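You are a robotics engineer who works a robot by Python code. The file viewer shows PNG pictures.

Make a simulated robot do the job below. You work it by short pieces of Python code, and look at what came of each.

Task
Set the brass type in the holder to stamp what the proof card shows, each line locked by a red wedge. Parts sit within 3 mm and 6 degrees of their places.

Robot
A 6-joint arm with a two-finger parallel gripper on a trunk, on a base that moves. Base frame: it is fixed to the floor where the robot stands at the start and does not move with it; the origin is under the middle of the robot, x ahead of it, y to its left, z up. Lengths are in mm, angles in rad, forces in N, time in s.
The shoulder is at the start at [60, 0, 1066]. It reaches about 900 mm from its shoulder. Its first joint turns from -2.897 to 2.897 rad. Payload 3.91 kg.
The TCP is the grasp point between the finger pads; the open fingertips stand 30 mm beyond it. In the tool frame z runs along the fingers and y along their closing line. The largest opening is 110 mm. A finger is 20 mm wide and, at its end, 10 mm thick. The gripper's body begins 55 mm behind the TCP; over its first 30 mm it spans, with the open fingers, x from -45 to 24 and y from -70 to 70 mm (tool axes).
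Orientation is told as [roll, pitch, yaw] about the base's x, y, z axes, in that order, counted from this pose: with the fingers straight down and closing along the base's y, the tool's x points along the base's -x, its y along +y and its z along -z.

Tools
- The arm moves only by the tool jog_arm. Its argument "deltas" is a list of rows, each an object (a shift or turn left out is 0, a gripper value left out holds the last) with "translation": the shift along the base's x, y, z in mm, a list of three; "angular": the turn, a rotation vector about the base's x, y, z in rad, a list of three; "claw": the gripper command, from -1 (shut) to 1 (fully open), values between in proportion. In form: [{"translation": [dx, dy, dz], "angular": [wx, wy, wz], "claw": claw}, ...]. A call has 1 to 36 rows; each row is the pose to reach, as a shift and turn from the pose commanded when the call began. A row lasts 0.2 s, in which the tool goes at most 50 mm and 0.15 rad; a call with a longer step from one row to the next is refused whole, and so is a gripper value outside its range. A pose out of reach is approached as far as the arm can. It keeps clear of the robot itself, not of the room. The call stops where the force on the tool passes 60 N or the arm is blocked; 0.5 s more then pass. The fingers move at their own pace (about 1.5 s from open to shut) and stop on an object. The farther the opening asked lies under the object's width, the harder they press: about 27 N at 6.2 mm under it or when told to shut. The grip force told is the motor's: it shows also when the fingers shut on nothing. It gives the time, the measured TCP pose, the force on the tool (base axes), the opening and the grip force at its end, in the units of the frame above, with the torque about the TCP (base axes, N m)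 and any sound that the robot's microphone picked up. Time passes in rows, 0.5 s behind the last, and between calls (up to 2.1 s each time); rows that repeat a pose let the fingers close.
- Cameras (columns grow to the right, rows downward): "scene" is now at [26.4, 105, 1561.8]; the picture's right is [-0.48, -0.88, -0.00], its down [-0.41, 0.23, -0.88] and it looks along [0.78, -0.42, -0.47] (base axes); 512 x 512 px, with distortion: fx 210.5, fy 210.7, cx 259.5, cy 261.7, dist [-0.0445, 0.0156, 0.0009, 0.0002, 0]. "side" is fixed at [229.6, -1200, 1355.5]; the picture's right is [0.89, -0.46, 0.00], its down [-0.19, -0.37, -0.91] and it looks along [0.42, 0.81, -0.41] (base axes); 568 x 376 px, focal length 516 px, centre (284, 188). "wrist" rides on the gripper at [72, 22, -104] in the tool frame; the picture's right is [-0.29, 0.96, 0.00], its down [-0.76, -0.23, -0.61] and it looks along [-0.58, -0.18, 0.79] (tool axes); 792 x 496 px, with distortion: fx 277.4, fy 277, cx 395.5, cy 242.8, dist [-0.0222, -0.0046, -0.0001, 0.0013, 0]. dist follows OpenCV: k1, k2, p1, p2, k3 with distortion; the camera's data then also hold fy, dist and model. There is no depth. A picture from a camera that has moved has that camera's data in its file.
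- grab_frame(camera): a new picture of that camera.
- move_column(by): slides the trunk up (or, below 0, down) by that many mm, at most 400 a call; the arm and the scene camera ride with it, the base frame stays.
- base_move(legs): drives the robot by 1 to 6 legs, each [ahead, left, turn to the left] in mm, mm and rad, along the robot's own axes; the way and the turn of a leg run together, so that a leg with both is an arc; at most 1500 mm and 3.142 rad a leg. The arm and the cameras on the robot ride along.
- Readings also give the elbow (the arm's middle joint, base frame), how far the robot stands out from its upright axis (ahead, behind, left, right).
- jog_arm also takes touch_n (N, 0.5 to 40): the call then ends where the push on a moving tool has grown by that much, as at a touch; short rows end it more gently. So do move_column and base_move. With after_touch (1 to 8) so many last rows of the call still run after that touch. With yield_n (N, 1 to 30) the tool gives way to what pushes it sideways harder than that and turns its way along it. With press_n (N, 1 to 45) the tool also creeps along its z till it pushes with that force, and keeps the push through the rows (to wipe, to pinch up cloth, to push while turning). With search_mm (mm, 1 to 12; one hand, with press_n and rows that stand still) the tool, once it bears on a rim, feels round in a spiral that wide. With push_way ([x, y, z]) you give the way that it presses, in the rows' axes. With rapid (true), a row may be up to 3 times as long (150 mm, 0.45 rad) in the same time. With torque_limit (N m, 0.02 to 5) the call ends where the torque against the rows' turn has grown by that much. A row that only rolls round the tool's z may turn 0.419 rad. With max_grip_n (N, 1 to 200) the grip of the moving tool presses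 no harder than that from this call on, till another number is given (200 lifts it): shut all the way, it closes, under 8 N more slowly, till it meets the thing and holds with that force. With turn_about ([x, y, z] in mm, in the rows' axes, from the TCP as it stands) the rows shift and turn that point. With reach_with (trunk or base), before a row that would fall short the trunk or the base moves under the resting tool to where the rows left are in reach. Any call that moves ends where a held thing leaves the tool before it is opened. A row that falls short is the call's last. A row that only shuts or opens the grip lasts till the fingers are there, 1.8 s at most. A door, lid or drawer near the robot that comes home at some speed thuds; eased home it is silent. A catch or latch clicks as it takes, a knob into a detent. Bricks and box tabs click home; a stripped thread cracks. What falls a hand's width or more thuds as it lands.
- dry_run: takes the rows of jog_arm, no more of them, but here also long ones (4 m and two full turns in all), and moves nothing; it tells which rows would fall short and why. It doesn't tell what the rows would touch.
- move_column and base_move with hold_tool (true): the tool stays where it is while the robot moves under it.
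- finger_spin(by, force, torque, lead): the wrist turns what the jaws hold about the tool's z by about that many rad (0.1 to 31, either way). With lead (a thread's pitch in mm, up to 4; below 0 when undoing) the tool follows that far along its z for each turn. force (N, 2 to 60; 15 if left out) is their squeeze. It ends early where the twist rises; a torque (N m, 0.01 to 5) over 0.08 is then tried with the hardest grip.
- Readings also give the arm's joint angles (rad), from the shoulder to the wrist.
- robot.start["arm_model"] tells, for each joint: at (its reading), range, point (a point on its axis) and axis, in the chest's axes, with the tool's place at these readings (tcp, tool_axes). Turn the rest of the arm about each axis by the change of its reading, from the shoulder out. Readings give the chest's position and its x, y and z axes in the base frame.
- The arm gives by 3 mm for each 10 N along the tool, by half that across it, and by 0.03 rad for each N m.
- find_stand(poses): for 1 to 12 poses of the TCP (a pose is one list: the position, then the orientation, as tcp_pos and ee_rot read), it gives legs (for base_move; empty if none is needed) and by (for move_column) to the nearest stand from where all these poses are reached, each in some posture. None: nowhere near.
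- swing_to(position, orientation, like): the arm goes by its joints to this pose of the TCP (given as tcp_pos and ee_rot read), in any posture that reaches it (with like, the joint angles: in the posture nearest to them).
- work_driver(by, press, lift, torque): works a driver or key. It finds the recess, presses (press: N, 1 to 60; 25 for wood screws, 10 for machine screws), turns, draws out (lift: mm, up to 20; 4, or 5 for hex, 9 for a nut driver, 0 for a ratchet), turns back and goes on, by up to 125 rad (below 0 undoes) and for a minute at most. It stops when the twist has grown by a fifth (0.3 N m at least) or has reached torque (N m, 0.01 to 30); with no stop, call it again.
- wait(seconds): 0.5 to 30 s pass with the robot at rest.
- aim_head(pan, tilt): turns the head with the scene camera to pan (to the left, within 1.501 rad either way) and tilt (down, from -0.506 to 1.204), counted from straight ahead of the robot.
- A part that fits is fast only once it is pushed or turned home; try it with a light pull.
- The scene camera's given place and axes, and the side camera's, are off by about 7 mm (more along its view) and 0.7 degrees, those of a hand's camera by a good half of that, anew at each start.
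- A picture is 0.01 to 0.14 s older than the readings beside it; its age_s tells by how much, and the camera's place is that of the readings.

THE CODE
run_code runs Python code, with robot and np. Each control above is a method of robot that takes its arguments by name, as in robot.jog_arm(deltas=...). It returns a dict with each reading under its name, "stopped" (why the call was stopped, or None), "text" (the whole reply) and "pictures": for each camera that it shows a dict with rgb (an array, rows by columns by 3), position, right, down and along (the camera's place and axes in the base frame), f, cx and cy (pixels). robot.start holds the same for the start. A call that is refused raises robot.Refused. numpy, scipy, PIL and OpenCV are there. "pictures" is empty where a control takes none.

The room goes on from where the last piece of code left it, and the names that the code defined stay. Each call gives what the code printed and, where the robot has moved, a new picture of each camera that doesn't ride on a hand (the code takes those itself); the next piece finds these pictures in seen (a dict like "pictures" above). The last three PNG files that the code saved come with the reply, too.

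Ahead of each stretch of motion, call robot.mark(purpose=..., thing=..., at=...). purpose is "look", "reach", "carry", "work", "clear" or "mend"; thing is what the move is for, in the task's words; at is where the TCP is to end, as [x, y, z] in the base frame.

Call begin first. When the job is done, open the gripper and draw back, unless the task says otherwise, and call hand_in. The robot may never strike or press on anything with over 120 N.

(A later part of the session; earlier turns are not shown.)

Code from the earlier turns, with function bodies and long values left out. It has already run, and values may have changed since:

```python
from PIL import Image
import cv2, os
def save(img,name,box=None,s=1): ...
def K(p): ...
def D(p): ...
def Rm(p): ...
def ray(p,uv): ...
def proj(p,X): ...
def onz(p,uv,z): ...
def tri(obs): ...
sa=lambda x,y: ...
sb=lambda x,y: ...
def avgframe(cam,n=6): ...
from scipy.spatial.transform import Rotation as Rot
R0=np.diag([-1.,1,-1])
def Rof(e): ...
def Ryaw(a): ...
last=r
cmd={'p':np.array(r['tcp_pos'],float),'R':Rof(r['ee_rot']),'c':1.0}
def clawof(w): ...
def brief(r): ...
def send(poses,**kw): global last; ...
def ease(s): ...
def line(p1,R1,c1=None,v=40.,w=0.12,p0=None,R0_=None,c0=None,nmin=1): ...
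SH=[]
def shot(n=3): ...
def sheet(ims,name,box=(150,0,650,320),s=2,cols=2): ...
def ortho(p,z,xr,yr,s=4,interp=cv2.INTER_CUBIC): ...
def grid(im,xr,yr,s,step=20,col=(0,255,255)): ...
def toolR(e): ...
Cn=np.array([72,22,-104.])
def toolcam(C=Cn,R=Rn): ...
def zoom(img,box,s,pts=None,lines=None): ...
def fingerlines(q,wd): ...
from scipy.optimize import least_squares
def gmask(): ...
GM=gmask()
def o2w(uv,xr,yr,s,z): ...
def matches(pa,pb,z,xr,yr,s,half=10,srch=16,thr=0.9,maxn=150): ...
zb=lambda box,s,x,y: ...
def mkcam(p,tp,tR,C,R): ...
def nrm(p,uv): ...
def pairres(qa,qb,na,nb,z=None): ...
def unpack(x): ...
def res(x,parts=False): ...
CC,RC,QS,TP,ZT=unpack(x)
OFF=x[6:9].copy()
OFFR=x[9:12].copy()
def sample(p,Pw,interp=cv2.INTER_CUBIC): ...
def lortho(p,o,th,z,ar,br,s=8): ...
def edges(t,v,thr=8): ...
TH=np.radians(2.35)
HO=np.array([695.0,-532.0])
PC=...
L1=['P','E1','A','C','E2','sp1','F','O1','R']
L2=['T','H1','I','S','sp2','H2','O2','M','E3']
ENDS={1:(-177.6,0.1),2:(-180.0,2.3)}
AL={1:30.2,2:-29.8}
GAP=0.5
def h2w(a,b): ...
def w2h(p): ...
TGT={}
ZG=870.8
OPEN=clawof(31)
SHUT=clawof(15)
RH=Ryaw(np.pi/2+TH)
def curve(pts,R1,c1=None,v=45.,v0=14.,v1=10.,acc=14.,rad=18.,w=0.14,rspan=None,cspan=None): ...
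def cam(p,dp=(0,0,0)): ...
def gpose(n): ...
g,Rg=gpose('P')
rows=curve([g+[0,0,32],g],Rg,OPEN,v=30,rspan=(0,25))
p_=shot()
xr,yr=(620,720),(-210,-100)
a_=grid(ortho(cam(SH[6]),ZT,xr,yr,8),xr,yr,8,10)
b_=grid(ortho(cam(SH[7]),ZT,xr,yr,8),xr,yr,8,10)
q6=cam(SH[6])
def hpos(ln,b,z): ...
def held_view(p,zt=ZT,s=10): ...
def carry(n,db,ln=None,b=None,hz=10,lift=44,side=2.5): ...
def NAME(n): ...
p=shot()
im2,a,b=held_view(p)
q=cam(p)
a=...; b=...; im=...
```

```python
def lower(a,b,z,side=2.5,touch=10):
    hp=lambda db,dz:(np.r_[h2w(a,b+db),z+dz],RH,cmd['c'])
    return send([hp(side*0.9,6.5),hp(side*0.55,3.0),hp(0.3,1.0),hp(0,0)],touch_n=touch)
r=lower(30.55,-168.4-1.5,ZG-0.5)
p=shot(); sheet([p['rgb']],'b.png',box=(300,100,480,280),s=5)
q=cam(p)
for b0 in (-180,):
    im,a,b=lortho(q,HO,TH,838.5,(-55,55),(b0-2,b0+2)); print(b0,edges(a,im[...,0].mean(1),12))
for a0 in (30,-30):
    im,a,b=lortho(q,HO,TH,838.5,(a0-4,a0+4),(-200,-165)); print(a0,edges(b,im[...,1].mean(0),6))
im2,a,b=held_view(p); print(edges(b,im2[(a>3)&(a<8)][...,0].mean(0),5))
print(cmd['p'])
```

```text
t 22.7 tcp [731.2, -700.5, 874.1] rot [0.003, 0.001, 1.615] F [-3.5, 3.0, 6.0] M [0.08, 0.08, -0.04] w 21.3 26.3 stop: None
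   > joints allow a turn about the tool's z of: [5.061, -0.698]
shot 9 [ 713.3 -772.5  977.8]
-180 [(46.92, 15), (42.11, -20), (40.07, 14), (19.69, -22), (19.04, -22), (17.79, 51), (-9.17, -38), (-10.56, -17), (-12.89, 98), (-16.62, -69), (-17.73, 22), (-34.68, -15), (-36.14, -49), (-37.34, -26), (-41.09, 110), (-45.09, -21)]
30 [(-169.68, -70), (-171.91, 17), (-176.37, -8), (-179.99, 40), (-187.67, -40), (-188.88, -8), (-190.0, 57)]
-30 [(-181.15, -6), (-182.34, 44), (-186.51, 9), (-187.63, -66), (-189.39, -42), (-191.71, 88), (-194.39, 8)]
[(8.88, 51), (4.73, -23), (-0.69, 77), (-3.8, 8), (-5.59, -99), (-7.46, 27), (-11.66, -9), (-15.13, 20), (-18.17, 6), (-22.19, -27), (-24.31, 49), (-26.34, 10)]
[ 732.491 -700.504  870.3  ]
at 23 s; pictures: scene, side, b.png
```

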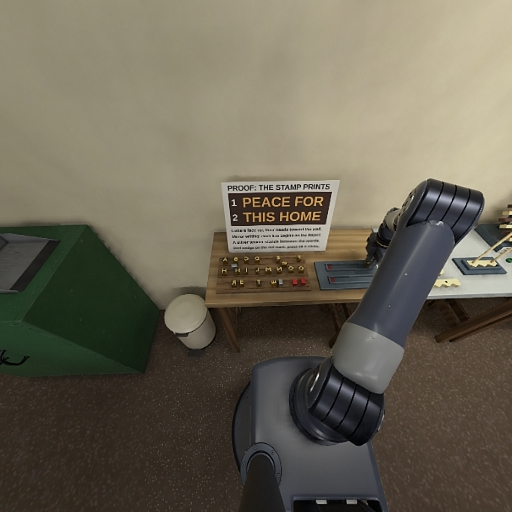

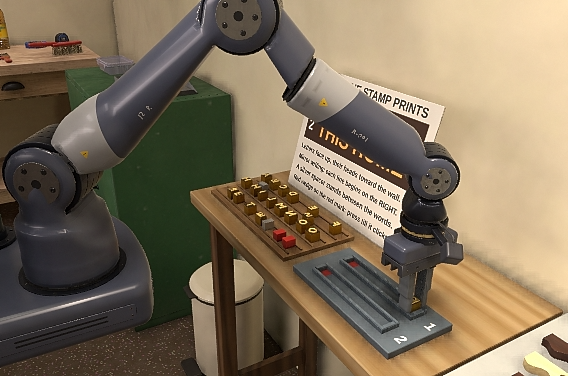

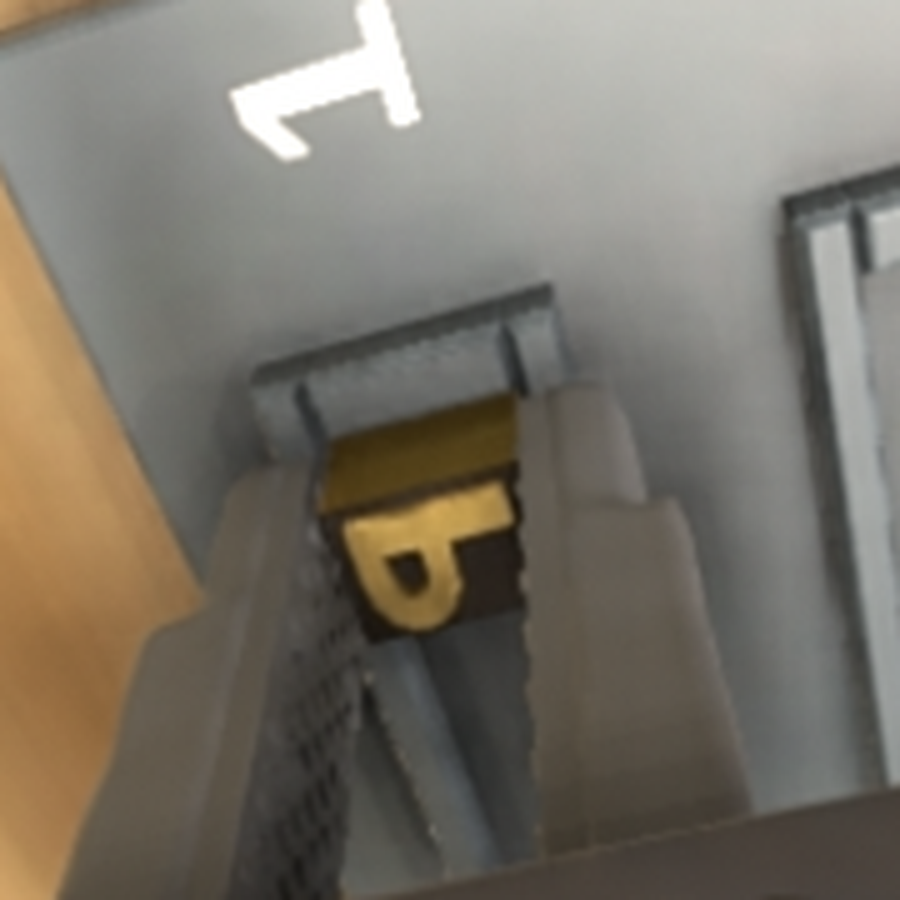

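```python
q0,q8,q9=QS[0],cam(SH[8]),cam(SH[9])
for nm,qa,qb in (('0-8',q0,q8),('8-9',q8,q9)):
  for z in (834,):
    ms=matches(qa,qb,z,(620,790),(-775,-700),4,half=12,srch=24,thr=0.9)
    A=np.array([onz(qa,u,z)[0] for u,v in ms]);B=np.array([onz(qb,v,z)[0] for u,v in ms])
    for a_,b_ in zip(A,B): print(nm,w2h(a_),w2h(b_)-w2h(a_))
for nm,q in (('0',q0),('8',q8),('2',QS[2]),('1',QS[1])):
    b0={'0':-200,'8':-200,'2':20,'1':-130}[nm]
    im,a,b=lortho(q,HO,TH,834,(-80,80),(b0-3,b0+3)); e=edges(a,im[...,0].mean(1),10); print(nm,q['position'],e[:2],e[-2:])
sd=avgframe('side',4)
Image.fromarray(zoom(sd['rgb'],(370,280,470,370),11)).save('a.png')
Image.fromarray(zoom(sd['rgb'],(265,225,365,290),11)).save('b.png')
```

```text
0-8 [  25.603 -208.35 ] [ 0.002 -0.287]
0-8 [  33.439 -206.42 ] [ 0.374 -0.304]
0-8 [  22.917 -206.739] [ 0.292 -0.222]
0-8 [  25.587 -214.855] [-0.001  0.076]
0-8 [  37.939 -212.609] [-0.118  0.008]
0-8 [  22.268 -216.47 ] [0.289 0.102]
0-8 [ -43.196 -183.758] [-1.754  0.509]
0-8 [ -38.515 -179.447] [-1.874  1.01 ]
0-8 [ -39.199 -183.922] [-1.815  0.184]
0-8 [ -25.309 -211.265] [ 0.873 -0.156]
0-8 [ -25.343 -206.009] [ 0.857 -0.131]
0-8 [  17.917 -182.263] [-0.757 -0.018]
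0-8 [ -20.174 -183.702] [-1.308  0.378]
0-8 [ -14.399 -183.189] [-1.369 -0.055]
0-8 [  22.433 -181.948] [-0.665 -0.477]
0-8 [  13.068 -184.566] [0.194 0.001]
0-8 [ -37.514 -216.018] [0.86  0.263]
0-8 [ -37.593 -205.757] [ 1.061 -0.344]
0-8 [  45.725 -181.402] [-0.158 -1.018]
0-8 [  41.219 -181.468] [ 0.109 -0.731]
0-8 [  23.003 -210.745] [ 0.321 -0.152]
0-8 [ -21.706 -214.916] [0.231 0.155]
0-8 [ -25.055 -217.28 ] [0.5   0.455]
8-9 [ -40.722 -178.355] [ 1.215 -2.441]
8-9 [  22.938 -206.239] [-0.545 -1.86 ]
8-9 [  37.7   -212.349] [-0.931 -1.738]
8-9 [  34.168 -206.95 ] [-0.921 -1.774]
8-9 [  25.593 -208.6  ] [-0.558 -1.759]
8-9 [ -40.708 -184.111] [ 1.307 -2.289]
8-9 [ -44.965 -184.186] [ 1.297 -2.261]
8-9 [  22.767 -216.491] [-0.533 -1.632]
8-9 [  25.587 -214.855] [-0.511 -1.696]
8-9 [ -21.194 -184.161] [ 0.616 -2.283]
8-9 [ -17.197 -184.325] [ 0.579 -2.29 ]
8-9 [ -24.344 -206.05 ] [ 0.802 -1.845]
8-9 [ -12.783 -186.508] [ 0.394 -2.381]
8-9 [ -36.095 -205.818] [ 1.125 -1.831]
8-9 [  13.578 -184.337] [-0.068 -2.518]
8-9 [ -36.245 -215.57 ] [ 1.164 -1.6  ]
8-9 [ -24.809 -211.285] [ 0.763 -1.671]
8-9 [  17.657 -182.502] [-0.58  -2.497]
8-9 [  21.663 -182.417] [-0.601 -2.337]
8-9 [  44.175 -182.59 ] [-1.111 -2.363]
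8-9 [  63.278 -223.157] [-1.651 -1.456]
8-9 [  48.37  -184.013] [-1.351 -2.433]
8-9 [ -22.215 -215.145] [ 0.754 -1.698]
0 [ 667.197 -784.175 1106.102] [(64.85, -25), (-63.88, -11)] [(-63.88, -11), (-65.55, 15)]
8 [ 710.248 -768.393  986.522] [(64.7, -45), (-63.64, 21)] [(64.7, -45), (-63.64, 21)]
2 [ 667.111 -538.974 1031.423] [(64.15, -41), (62.64, 12)] [(-65.27, 28), (-67.29, 10)]
1 [ 666.84  -668.988 1041.336] [(63.55, -44), (47.91, 26)] [(-64.02, -28), (-65.44, 43)]
[np.float64(0.0), np.float64(0.88), np.float64(0.88), np.float64(0.88)] [array([  229.6, -1200. ,  1355.5]), array([  229.6, -1200. ,  1355.5]), array([  229.6, -1200. ,  1355.5]), array([  229.6, -1200. ,  1355.5])]
at 23 s; pictures: a.png, b.png
```

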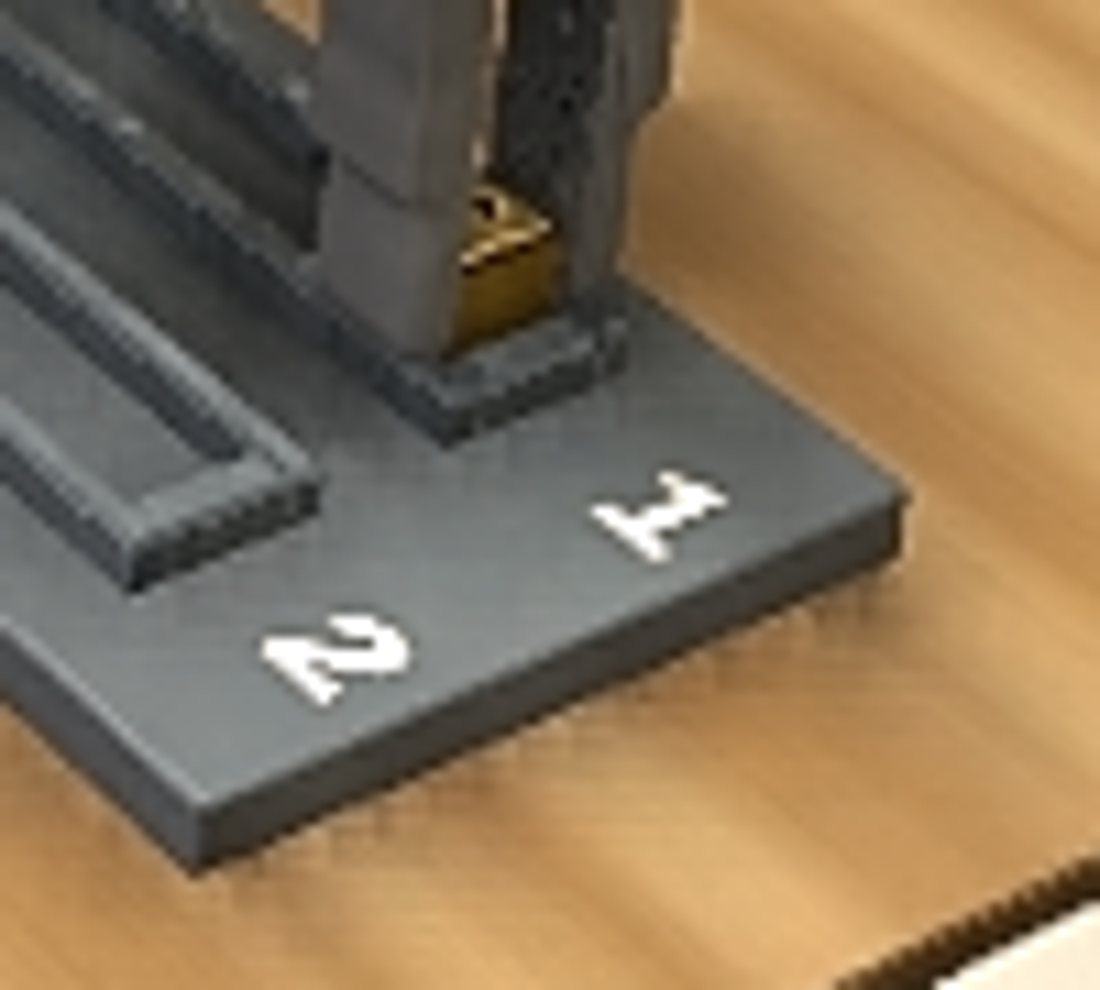

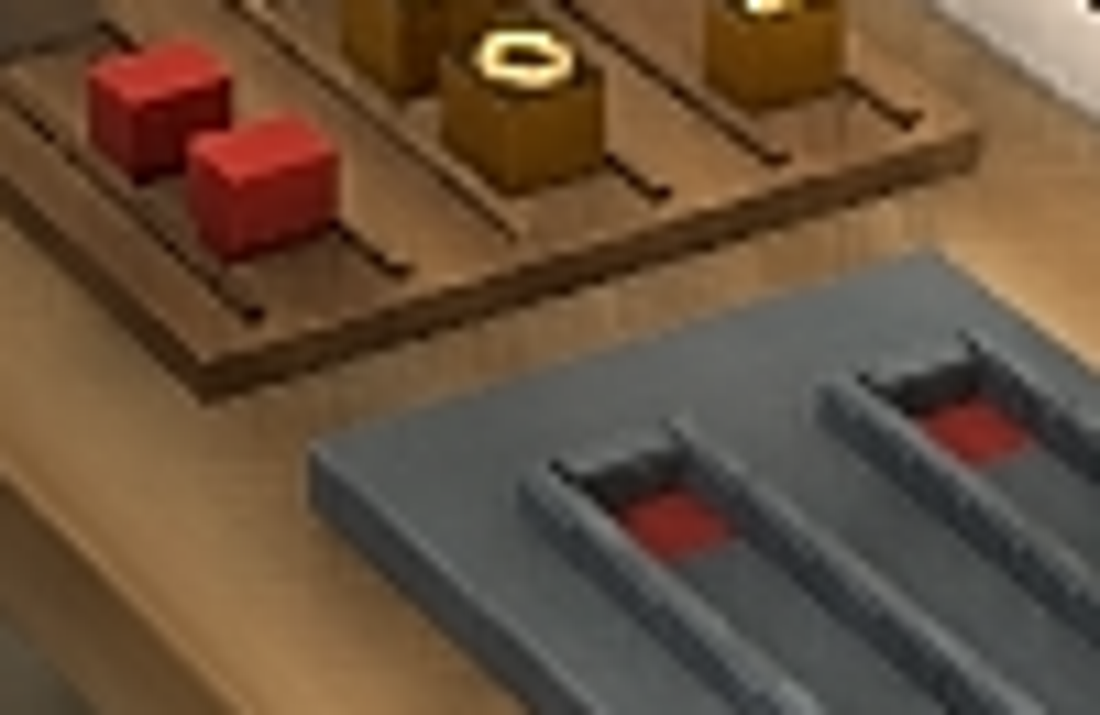

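```python
print(last['text'])
ZR=841.5; ZF=834.0
r=send([(np.r_[h2w(30.3,-170.3),874.4],RH,cmd['c']),(np.r_[h2w(30.3,-170.8),874.4],RH,cmd['c'])])
p=shot(); q=cam(p)
for b0 in (-181,):
    im,a,b=lortho(q,HO,TH,ZR,(-55,55),(b0-2,b0+2)); print(b0,edges(a,im[...,0].mean(1),12))
for a0 in (30,-30):
    im,a,b=lortho(q,HO,TH,ZR,(a0-4,a0+4),(-200,-165)); print(a0,edges(b,im[...,2].mean(0),6))
im2,a,b=held_view(p); print(edges(b,im2[(a>3)&(a<8)][...,0].mean(0),5)); print(edges(b,im2[(a>-5)&(a<5)][...,2].mean(0),5))
sheet([p['rgb']],'b.png',box=(300,100,480,280),s=5)
```

```text
clock: 22.7
tcp_pos: [731.2, -700.5, 874.1]
ee_rot: [0.003, 0.001, 1.615]
wrist_force: [-3.5, 3.0, 6.0]
moment: [0.08, 0.08, -0.04]
grip_width: 21.3
finger_force: 26.3
joint angles: [0.55, 0.988, 0.0, 1.173, -0.002, 0.983, -2.157]
elbow: [507.8, -565.1, 1293.9]
joints allow a turn about the tool's z of: [5.061, -0.698]
trunk travel left (down, up): [-506.0, 84.0]
robot x, y, heading: [201.4, -414.8, 0.004]
stands out: [586.0, 296.0, 296.0, 387.0]
chest position: [202.8, -417.8, 1065.8]
chest axes: [[1.0, 0.0064, -0.0003], [-0.0064, 1.0, -0.0001], [0.0003, 0.0001, 1.0]]
head pan, tilt: [0.002, 0.902]
t 23.4 tcp [730.7, -702.1, 874.6] rot [0.005, 0.001, 1.615] F [-3.2, 1.5, -1.3] M [0.05, 0.09, 0.0] w 21.3 26.1 stop: None
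   > joints allow a turn about the tool's z of: [5.061, -0.698]
shot 10 [ 713.5 -774.   978.9]
-181 [(46.95, 16), (42.12, -22), (40.02, 30), (19.58, -48), (17.62, 52), (-9.58, -35), (-10.96, -17), (-11.84, 12), (-13.25, 96), (-17.06, -72), (-19.04, 45), (-36.49, -12), (-37.6, -18), (-39.58, -62), (-41.63, 101), (-45.66, -19)]
30 [(-170.02, -35), (-179.03, 48), (-186.84, -32), (-189.25, 54)]
-30 [(-181.53, 37), (-185.79, 9), (-186.84, -60), (-188.69, -45), (-191.0, 82), (-193.45, 6), (-194.0, 6)]
[(8.89, 44), (4.85, -25), (-0.7, 71), (-3.27, 7), (-5.58, -90), (-7.49, 23), (-11.31, -11), (-12.72, -7), (-13.9, 20), (-19.18, 11), (-20.94, -25), (-23.17, 44), (-25.06, 6), (-25.68, 7), (-26.31, 8)]
[(9.86, -16), (8.74, 8), (4.7, -7), (3.04, 5), (0.7, -8), (-0.62, 52), (-1.83, -7), (-5.51, -35), (-11.47, -5), (-13.81, 52), (-16.62, 5), (-20.92, -33), (-23.12, 57), (-25.01, 6), (-25.63, 6)]
at 23 s; pictures: scene, side, b.png
```

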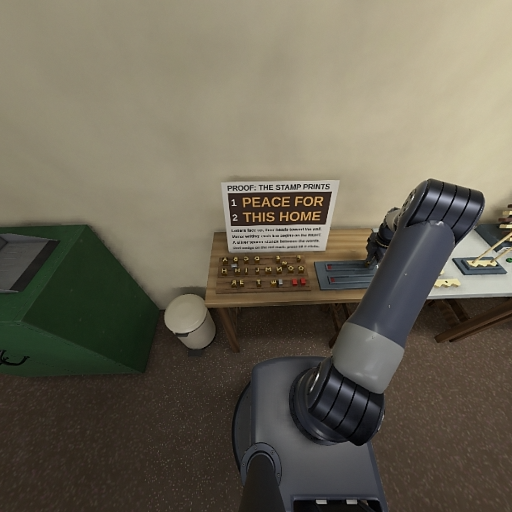

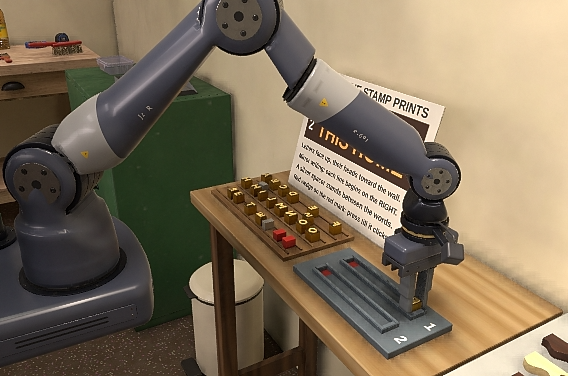

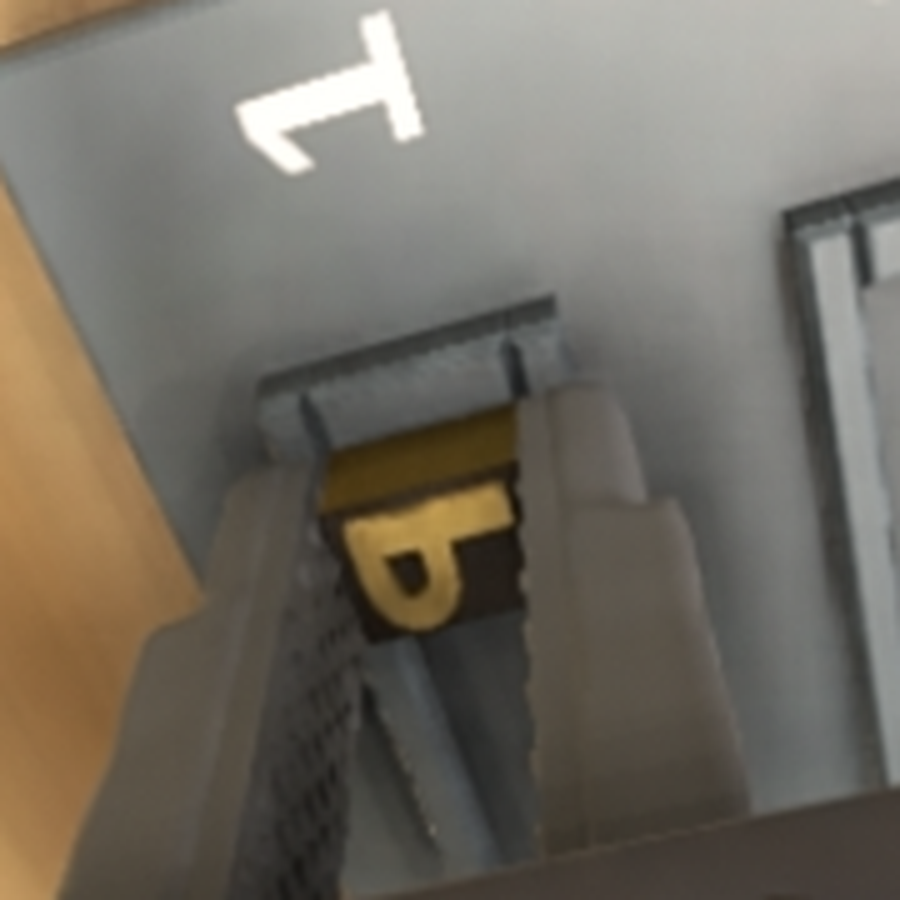

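```python
pts=[]
for ia,ib in ((2,3),(3,4),(4,5)):
    for xx in (830,):
        # rectify on the card's rough plane
        def cardpts(u,v): 
            z=960-v/2.; y=-100-u/2.; return np.stack([812+0.26*(z-824)-0.041*(y+130),y,z],-1)
        U,V=np.meshgrid(np.arange(920.),np.arange(280.))
        A,B=[cv2.cvtColor(sample(QS[i],cardpts(U,V)),cv2.COLOR_RGB2GRAY) for i in(ia,ib)]
        m=sample(dict(QS[ia],rgb=GM),cardpts(U,V),cv2.INTER_NEAREST)&sample(dict(QS[ib],rgb=GM),cardpts(U,V),cv2.INTER_NEAREST)
        m=cv2.erode(m,np.ones((31,31),np.uint8)); f=cv2.goodFeaturesToTrack(A,40,0.05,10,mask=m)
        if f is None: continue
        for u,v in f.reshape(-1,2).astype(int):
            if min(u,v)<35 or v>244 or u>884: continue
            c=cv2.matchTemplate(B[v-35:v+36,u-35:u+36],A[v-13:v+14,u-13:u+14],cv2.TM_CCOEFF_NORMED); j,i=np.unravel_index(c.argmax(),c.shape)
            if c[j,i]>0.85:
                X,e=tri([(QS[ia],proj(QS[ia],cardpts(np.array(u),np.array(v)))[0]),(QS[ib],proj(QS[ib],cardpts(np.array(u+i-22),np.array(v+j-22)))[0])]); 
                if e[0]<1: pts.append(X)
pts=np.array(pts); print(len(pts),pts.min(0),pts.max(0))
co=least_squares(lambda c:c[0]+c[1]*(pts[:,1]+330)+c[2]*(pts[:,2]-926)-pts[:,0],[845,0,.26],loss='cauchy').x; print('card x at y-330,z926',co)
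qt=toolcam(CC,RC)
print('body corners',onz(qt,[(574,238),(188,318),(627,296),(150,378)],-55))
```

```text
115 [ 818.729 -495.391  839.814] [ 842.918 -194.     900.195]
card x at y-330,z926 [846.005  -0.035   0.27 ]
body corners [[ 22.365  53.46  -55.   ]
 [ 23.292 -52.887 -55.   ]
 [ -3.159  69.759 -55.   ]
 [ -3.102 -94.917 -55.   ]]
at 23 s; pictures: none, as the robot has not moved
```

```python
def goff(n): return max(0.,11.3-PC[n][3]/2)
def gpose(n,off=None):
    x_,y_,th,wd,gy=PC[n]; Rg=Ryaw(np.radians(gy+th)); off=goff(n) if off is None else off
    return np.array([x_,y_+0.6,ZG])+Rg@np.array([off,0,0]),Rg
def release():
    robot.mark(purpose='clear',thing=NAME(cur),at=(cmd['p']+[0,0,20]).tolist())
    return send([(cmd['p'].copy(),cmd['R'],OPEN)])
def reach(n,off=None,op=None,zc=906,dz=0):
    global cur; cur=n
    g,Rg=gpose(n,off); g[2]+=dz; robot.mark(purpose='reach',thing=NAME(n),at=g.tolist())
    rows=curve([np.r_[cmd['p'][:2],zc],np.r_[g[:2],zc],g],Rg,OPEN if op is None else op,v=46,v0=12,v1=7,rad=14,rspan=(24,36))
    return send(rows)
def grip(): return send([(cmd['p'].copy(),cmd['R'],SHUT)])
def showheld(p,name='a.png',zt=ZT):
    im,a,b=held_view(p,zt); s=10
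    big,_,_=lortho(mkcam(p,np.array([0,0,ZG]),Ryaw(np.pi/2),CC,RC),(0,0),0,zt,(-30,30),(-50,25),10)
    for bb in (-10,0,10): cv2.line(big,(int((25-bb)*10),130),(int((25-bb)*10),170),(0,255,255),1)
    for aa in (-11,11): cv2.line(big,(50,int((30-aa)*10)),(90,int((30-aa)*10)),(0,255,255),1)
    raw=zoom(p['rgb'],(270,60,510,260),3)
    Image.fromarray(np.hstack([big,raw])).save(name)
    for lo,hi in ((8.9,10.2),(-3,8)): print('held edges',(lo,hi),edges(b,im[(a>lo)&(a<hi)][...,0].mean(0),6))
cur='P'
release(); reach('E1'); p=shot(); showheld(p)
```

```text
t 23.9 tcp [732.2, -701.3, 875.9] rot [-0.002, 0.0, 1.613] F [-0.1, 1.4, 0.5] M [-0.02, 0.0, 0.02] w 31.5 0.1 stop: None
   > mean force: [-1.24, 0.49, -0.26]
   > joints allow a turn about the tool's z of: [5.061, -0.698]
t 27.2 tcp [762.0, -327.4, 871.2] rot [0.001, -0.005, 1.604] F [-0.9, 0.1, 0.1] M [-0.01, 0.03, 0.0] w 31.5 0.1 stop: None
   > joints allow a turn about the tool's z of: [4.363, -1.571]
shot 11 [ 742.6 -400.   975.2]
held edges (8.9, 10.2) [(1.3, -26), (-0.97, 7), (-5.44, 6), (-11.66, 7), (-13.08, 10), (-13.97, 12), (-14.39, 15), (-15.8, -11), (-17.99, 13), (-18.92, 6), (-20.5, 9), (-21.62, 6), (-26.21, 6)]
held edges (-3, 8) [(1.26, -22), (0.01, 72), (-7.84, 61), (-12.42, -110), (-14.42, 36), (-18.35, -6), (-20.17, -7), (-21.55, 15), (-23.56, 7), (-25.16, 6)]
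at 27 s; pictures: scene, side, a.png
```

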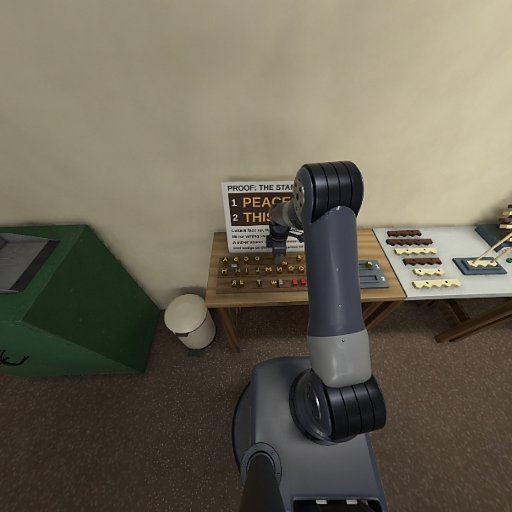

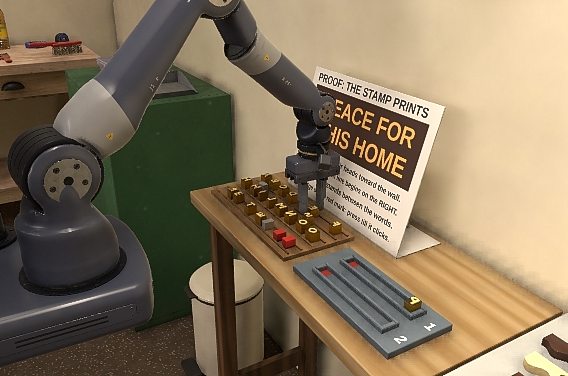

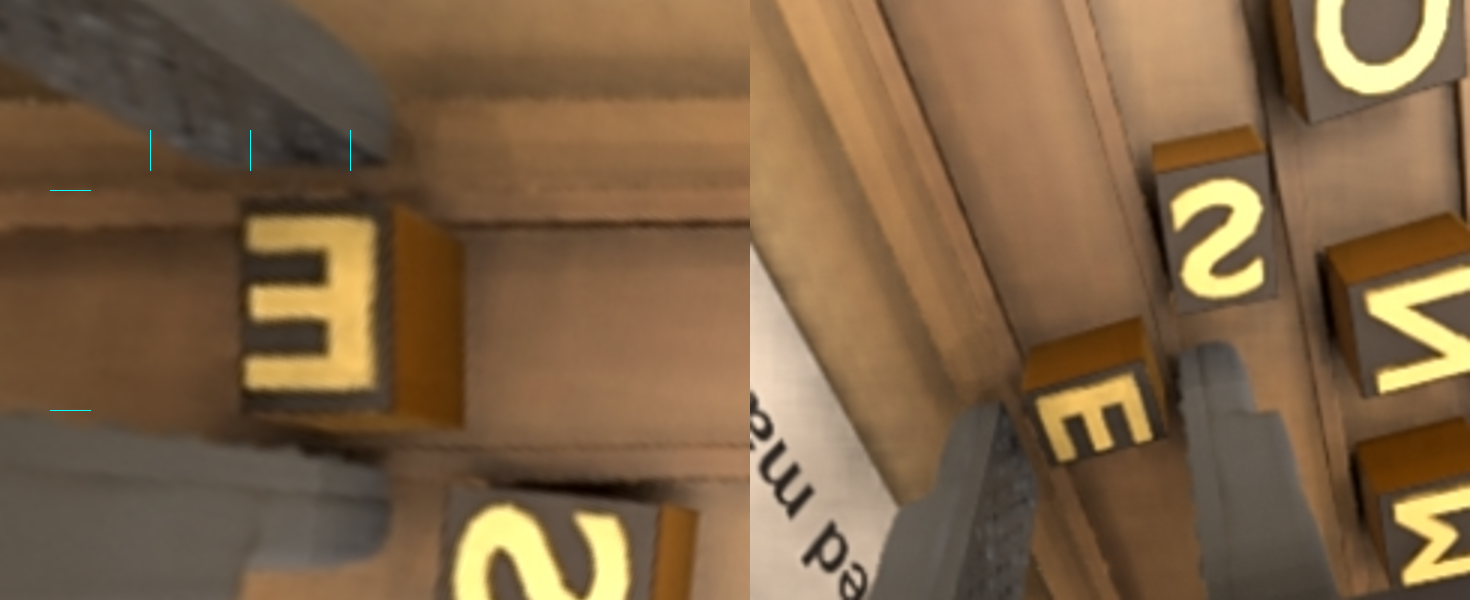

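```python
ZP=874.8
def carry(n,db,b=None,hz=11,lift=46,side=3.0,a=None):
    ln_,b_=TGT[n]; b_=b_ if b is None else b
    h=np.r_[h2w(AC[ln_] if a is None else a,b_-db+side),ZP+hz]; g=cmd['p'].copy()
    robot.mark(purpose='carry',thing=NAME(n),at=np.r_[h2w(AC[ln_],b_-db),ZP].tolist())
    rows=curve([np.r_[g[:2],ZG+lift],np.r_[h[:2],ZG+lift],h],RH,v=46,v0=10,v1=6,rad=17,rspan=(36,30))
    return send(rows)
AC={1:29.9,2:-29.4}
TGT['E1']=(1,-152.2)
grip(); pg=shot(); carry('E1',-6.2); p=shot(); showheld(p)
ZL=ZT+4.0
def survey(p,ln,name='b.png',br=None):
    q=cam(p); ta,tb=w2h(p['cmd']['p']); print('cmd a,b',round(ta,2),round(tb,2))
    br=br or (tb-75,tb+10)
    im,a,b=lortho(q,HO,TH,ZL,(-55,55),br,8); im=im.copy()
    for bb in range(int(np.ceil(br[0]/10))*10,int(br[1]),10):
        u=int((br[1]-bb)*8); cv2.line(im,(u,430),(u,450),(0,255,255),1); cv2.putText(im,str(bb),(u-18,425),0,0.45,(0,255,255),1)
    Image.fromarray(im).save(name)
    im,a,b=lortho(q,HO,TH,ZL-0.8,(AL[ln]+9.0,AL[ln]+10.3),br); print('body edges',edges(b,im[...,0].mean(0),6))
    im,a,b=lortho(q,HO,TH,ZL,(AL[ln]-9,AL[ln]+9),br); print('glyph edges',edges(b,np.percentile(im[...,1],92,axis=0),25))
    for b0 in (tb-22,tb-45):
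        im,a,b=lortho(q,HO,TH,ZR,(-55,55),(b0-2,b0+2)); print('rails',round(b0),edges(a,im[...,2].mean(1),14))
survey(p,1)
for a0 in (30,-30):
    im,a,b=lortho(cam(p),HO,TH,ZR,(a0-4,a0+4),(-200,-165)); print(a0,edges(b,im[...,2].mean(0),6))
Image.fromarray(lortho(cam(pg),(735.7,-357.6),np.radians(-93.3),ZT,(-14,14),(-14,14),30)[0]).save('c.png')
```

```text
t 28.4 tcp [762.3, -328.8, 871.2] rot [0.002, -0.003, 1.604] F [-0.7, -0.4, -0.3] M [-0.03, -0.02, 0.02] w 21.5 26.5 stop: None
   > mean force: [0.16, -0.13, 0.23]
   > joints allow a turn about the tool's z of: [4.363, -1.571]
shot 12 [ 742.  -402.4  976. ]
t 32.0 tcp [731.7, -673.7, 887.0] rot [0.001, 0.002, 1.613] F [0.5, -0.5, -0.2] M [0.01, 0.0, 0.03] w 21.5 25.8 stop: None
   > joints allow a turn about the tool's z of: [5.061, -0.873]
shot 13 [ 713.3 -745.7  990.4]
held edges (8.9, 10.2) [(16.75, 11), (14.14, -6), (12.91, 7), (11.3, -6), (10.54, -6), (10.14, -6), (7.11, -10), (5.35, 11), (4.75, 13), (1.85, -18), (-3.63, 8), (-4.03, 7), (-7.2, 7), (-7.85, 7), (-8.32, 6), (-13.88, 36), (-14.94, -28), (-19.91, 7), (-22.39, 7), (-26.79, 6)]
held edges (-3, 8) [(1.8, -13), (0.51, 58), (-3.88, 12), (-5.06, 6), (-7.21, 71), (-9.7, 6), (-11.71, -99), (-13.95, 20), (-17.53, -8), (-21.08, -27), (-23.41, 70), (-26.03, 8), (-27.29, -30)]
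cmd a,b 29.9 -143.0
body edges [(-134.33, -15), (-135.75, 75), (-139.46, 12), (-140.4, 10), (-140.88, 9), (-142.26, 9), (-143.12, 11), (-143.65, 10), (-144.15, 9), (-145.15, 8), (-147.12, 10), (-149.55, -94), (-151.71, 25), (-167.24, 7), (-177.96, 14), (-180.47, 9), (-181.27, 7), (-183.27, 8), (-186.8, -25), (-188.3, -26), (-189.27, 55), (-190.8, 9), (-192.2, 10)]
glyph edges [(-136.68, 63), (-149.74, -75), (-162.15, 136), (-176.0, -160), (-182.02, 60), (-186.72, -33), (-188.35, -39), (-189.34, 67), (-206.61, 100), (-213.45, -96)]
rails -165 [(42.88, -30), (40.57, 110), (37.04, -107), (35.7, 14), (34.35, -16), (33.08, 116), (29.53, -106), (28.28, 18), (17.56, -34), (16.2, 77), (12.21, -14), (-11.29, -49), (-14.66, 86), (-18.4, -56), (-19.29, 23), (-38.04, -28), (-39.41, -61), (-41.17, 36), (-43.01, 101), (-46.59, -37)]
rails -188 [(11.02, 22), (-11.38, -22), (-12.61, -58), (-13.66, 25), (-18.9, -30), (-20.16, 20), (-41.14, -38), (-42.85, 31), (-46.89, 24)]
30 [(-166.68, -11), (-167.83, 79), (-172.39, -115), (-173.54, 9), (-174.3, -23), (-176.82, -7), (-178.86, 79), (-181.15, 6), (-184.32, -31), (-186.04, -36), (-187.15, 62), (-189.12, 8), (-190.18, 6)]
-30 [(-179.95, -53), (-180.87, 83), (-185.21, 6), (-186.28, -67), (-187.86, -44), (-188.89, 93), (-190.76, 8), (-191.6, 7)]
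at 32 s; pictures: scene, side, a.png, b.png, c.png
```

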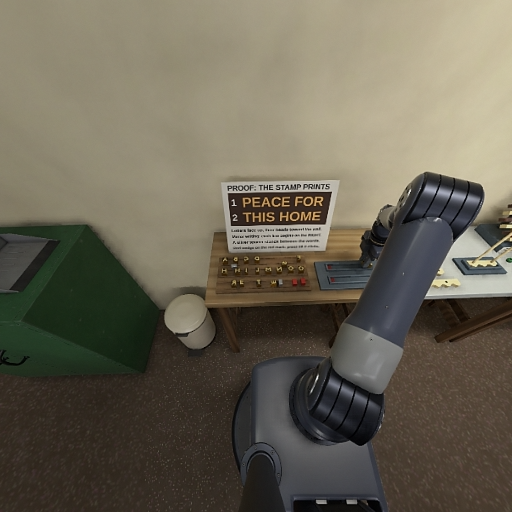

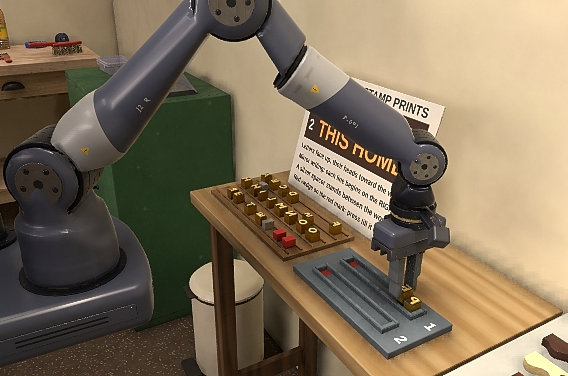

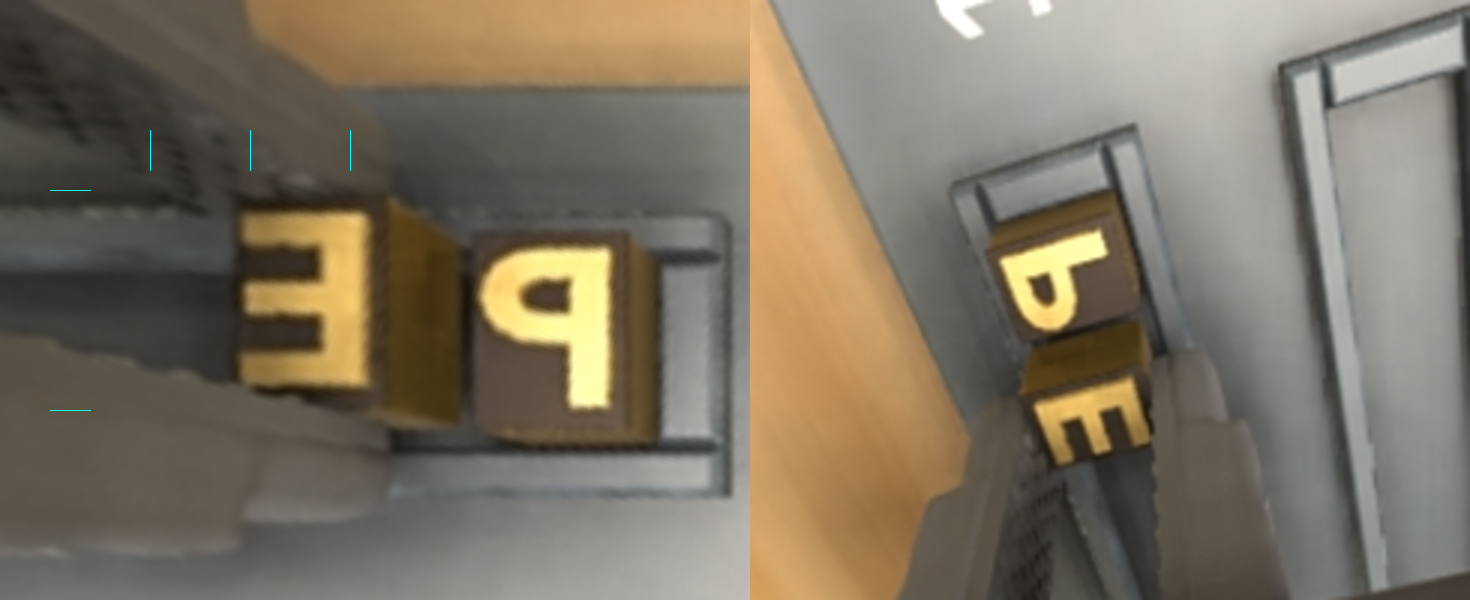

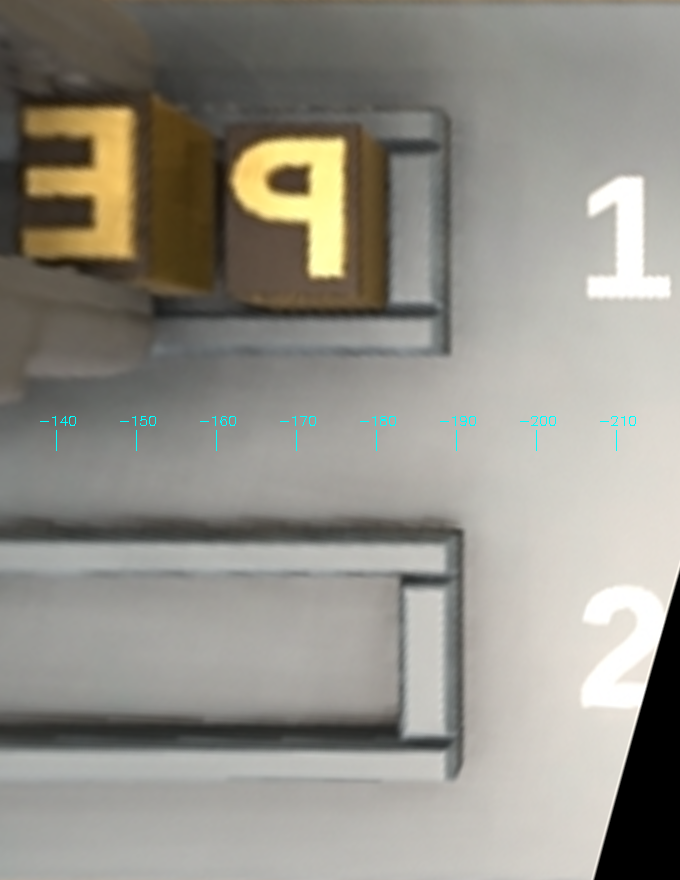

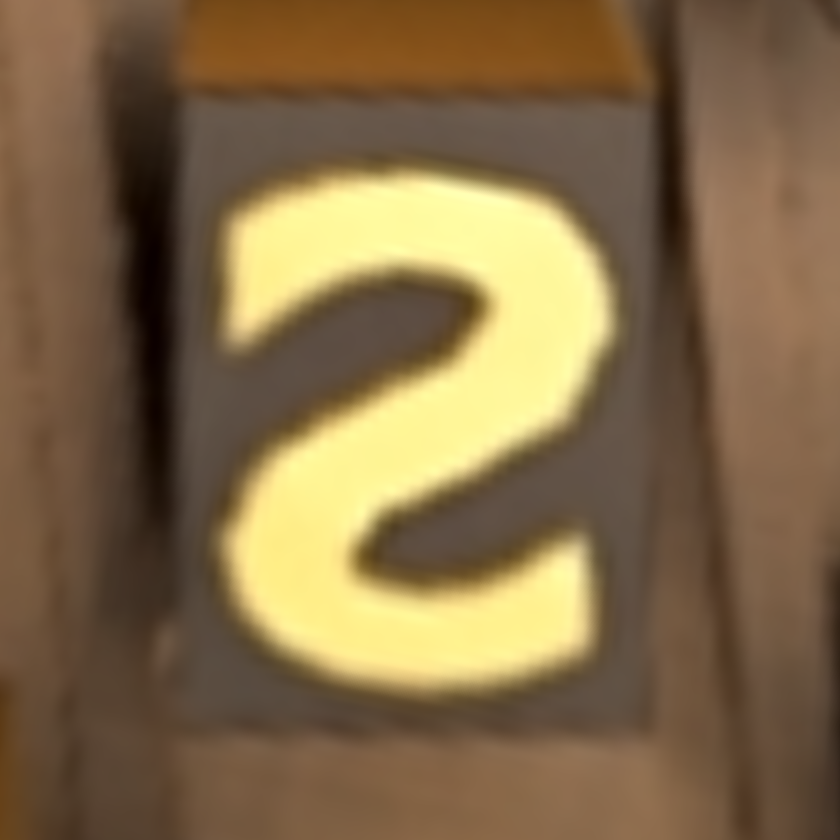

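```python
def lower(a,b,z,touch=8):
    ta,tb=w2h(cmd['p']); side=tb-b
    hp=lambda db,dz:(np.r_[h2w(a,b+db),z+dz],RH,cmd['c'])
    return send([hp(side*0.85,8.5),hp(side*0.7,5.5),hp(side*0.35,2.0),hp(0.1,0.5),hp(0,0)],touch_n=touch)
def seated(r,z):
    ok=(not r['stopped']) and r['wrist_force'][2]<5 and r['tcp_pos'][2]<z+2.8 and np.hypot(*r['wrist_force'][:2])<7
    print('seated',ok); return ok
def railcentre(p,ln,b0,b1):
    im,a,b=lortho(cam(p),HO,TH,ZR,(AL[ln]-18,AL[ln]-8),(b0,b1)); e=[t for t in edges(a,im[...,2].mean(1),10) if t[1]>0]
    e=max(e,key=lambda t:t[1]); return e[0]+12.28
def glyphs(im,b,thr=25): return edges(b,np.percentile(im[...,1],92,axis=0),thr)
def assess(p,ln):
    ta,tb=w2h(p['cmd']['p']); q=cam(p)
    rd=(p['tcp']+p['position']-p['cmd']['R']@R0@Cn)/2-p['cmd']['p']
    print('cmd a,b %.2f %.2f'%(ta,tb),'pose error by readings (a,b,z)',np.r_[w2h(HO+rd[:2]),rd[2]])
    print('channel centre',[round(railcentre(p,ln,tb-k-8,tb-k),2) for k in (20,28)])
    im,a,b=held_view(p); m=(a>-5)&(a<9)
    print('held glyph',glyphs(im[m],b,18)); print('held body',edges(b,im[m][...,0].mean(0),12))
    br=(tb-80,tb-14)
    im,a,b=lortho(q,HO,TH,ZL,(AL[ln]-10,AL[ln]+9),br); print('line glyphs',glyphs(im,b))
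    big,_,_=lortho(mkcam(p,np.array([0,0,ZG]),Ryaw(np.pi/2),CC,RC),(0,0),0,ZT,(-22,22),(-30,20),10)
    for bb in (-10,0,10): cv2.line(big,(int((20-bb)*10),50),(int((20-bb)*10),90),(0,255,255),1)
    br=(tb-75,tb+5); im=lortho(q,HO,TH,ZL,(AL[ln]-22,AL[ln]+22),br,10)[0].copy()
    for bb in range(int(np.ceil(br[0]/10))*10,int(br[1]),10):
        u=int((br[1]-bb)*10); cv2.line(im,(u,410),(u,440),(0,255,255),1); cv2.putText(im,str(bb),(u-18,405),0,0.45,(0,255,255),1)
    Image.fromarray(np.hstack([big,im])).save('a.png')
def heldcentre(p,n):
    """near (right) top edge of the held brass piece -> its centre in the tool's frame"""
    im,a,b=held_view(p); m=(a>-5)&(a<9); e=glyphs(im[m],b,18)
    exp=-goff(n); w_=PC[n][3]
    up=[t for t in e if t[1]>0 and t[0]<exp+w_/2+3 and t[0]>exp-2]; dn=[t for t in e if t[1]<0 and t[0]>exp-w_/2-3 and t[0]<exp+2]
    c=(up[0][0]+dn[-1][0])/2 if up and dn else exp
    print('grasp glyph',e,'centre',round(c,2)); return c if abs(c-exp)<3.5 else exp
print(railcentre(SH[13],1,-171,-163))
r=lower(28.6,-146.7,874.3)
if seated(r,874.3):
    pl=shot(); im,a,b=lortho(cam(pl),HO,TH,ZL,(20,39),(-195,-135)); print('placed',glyphs(im,b),railcentre(pl,1,-175,-167))
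    sheet([pl['rgb']],'b.png',box=(300,70,480,260),s=4)
    release(); reach('A'); grip(); pg=shot(); db=heldcentre(pg,'A')
    TGT['A']=(1,-133.5)
    carry('A',db,a=29.3); p=shot(); assess(p,1)
```

```text
28.490000000000002
t 33.3 tcp [729.6, -677.8, 875.5] rot [0.0, 0.002, 1.613] F [0.0, 0.6, 1.6] M [0.06, 0.0, 0.04] w 21.5 26.0 stop: None
   > joints allow a turn about the tool's z of: [5.061, -0.873]
seated True
shot 14 [ 711.8 -749.8  979.8]
placed [(-146.1, 80), (-146.84, 58), (-158.06, -95), (-160.36, -35), (-162.24, 159), (-176.25, -153), (-182.53, 61), (-187.32, -34), (-189.03, -44), (-190.16, 84)] 28.86
t 34.1 tcp [729.3, -678.1, 876.2] rot [0.001, 0.0, 1.613] F [-0.1, -0.1, 0.5] M [0.0, 0.04, 0.03] w 31.4 0.1 stop: None
   > mean force: [0.24, 0.16, 0.72]
   > joints allow a turn about the tool's z of: [5.061, -0.873]
t 38.3 tcp [753.6, -116.5, 870.9] rot [0.001, 0.002, 1.613] F [0.1, 0.3, -0.6] M [-0.04, 0.01, 0.02] w 31.4 0.1 stop: None
   > joints allow a turn about the tool's z of: [4.014, -1.92]
t 38.9 tcp [753.6, -116.7, 871.0] rot [0.003, 0.003, 1.613] F [0.6, 0.2, 1.2] M [0.05, 0.0, 0.03] w 22.0 17.1 stop: None
   > mean force: [-0.04, -0.07, 0.04]
   > joints allow a turn about the tool's z of: [4.014, -1.92]
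shot 15 [ 735.4 -189.6  974.4]
grasp glyph [(8.64, -36), (6.06, 70), (4.36, 19), (-8.15, -60), (-19.76, 23)] centre -1.05
t 43.1 tcp [730.6, -660.4, 886.8] rot [0.003, 0.003, 1.613] F [0.0, -0.1, -1.3] M [-0.01, -0.02, -0.03] w 21.3 26.2 stop: None
   > joints allow a turn about the tool's z of: [5.061, -0.873]
shot 16 [ 711.3 -733.3  991.6]
cmd a,b 29.30 -129.45 pose error by readings (a,b,z) [ 0.869 -0.32   1.4  ]
channel centre [29.61, 29.67]
held glyph [(8.62, -46), (6.06, 75), (4.29, 19), (-2.19, 18), (-8.1, -74), (-20.58, 149)]
held body [(8.62, -22), (5.61, 20), (4.03, 24), (2.02, 19), (-0.52, -17), (-1.69, 22), (-3.43, -13), (-6.56, -21), (-12.47, 17), (-20.72, 70), (-27.71, 57)]
line glyphs [(-145.5, 175), (-157.84, -168), (-159.67, -53), (-160.69, 54), (-161.79, 203), (-175.53, -186), (-177.63, 31), (-179.09, -35), (-180.07, 102), (-184.91, -48), (-186.3, -36), (-187.05, 69), (-204.18, 93)]
at 43 s; pictures: scene, side, b.png, a.png
```

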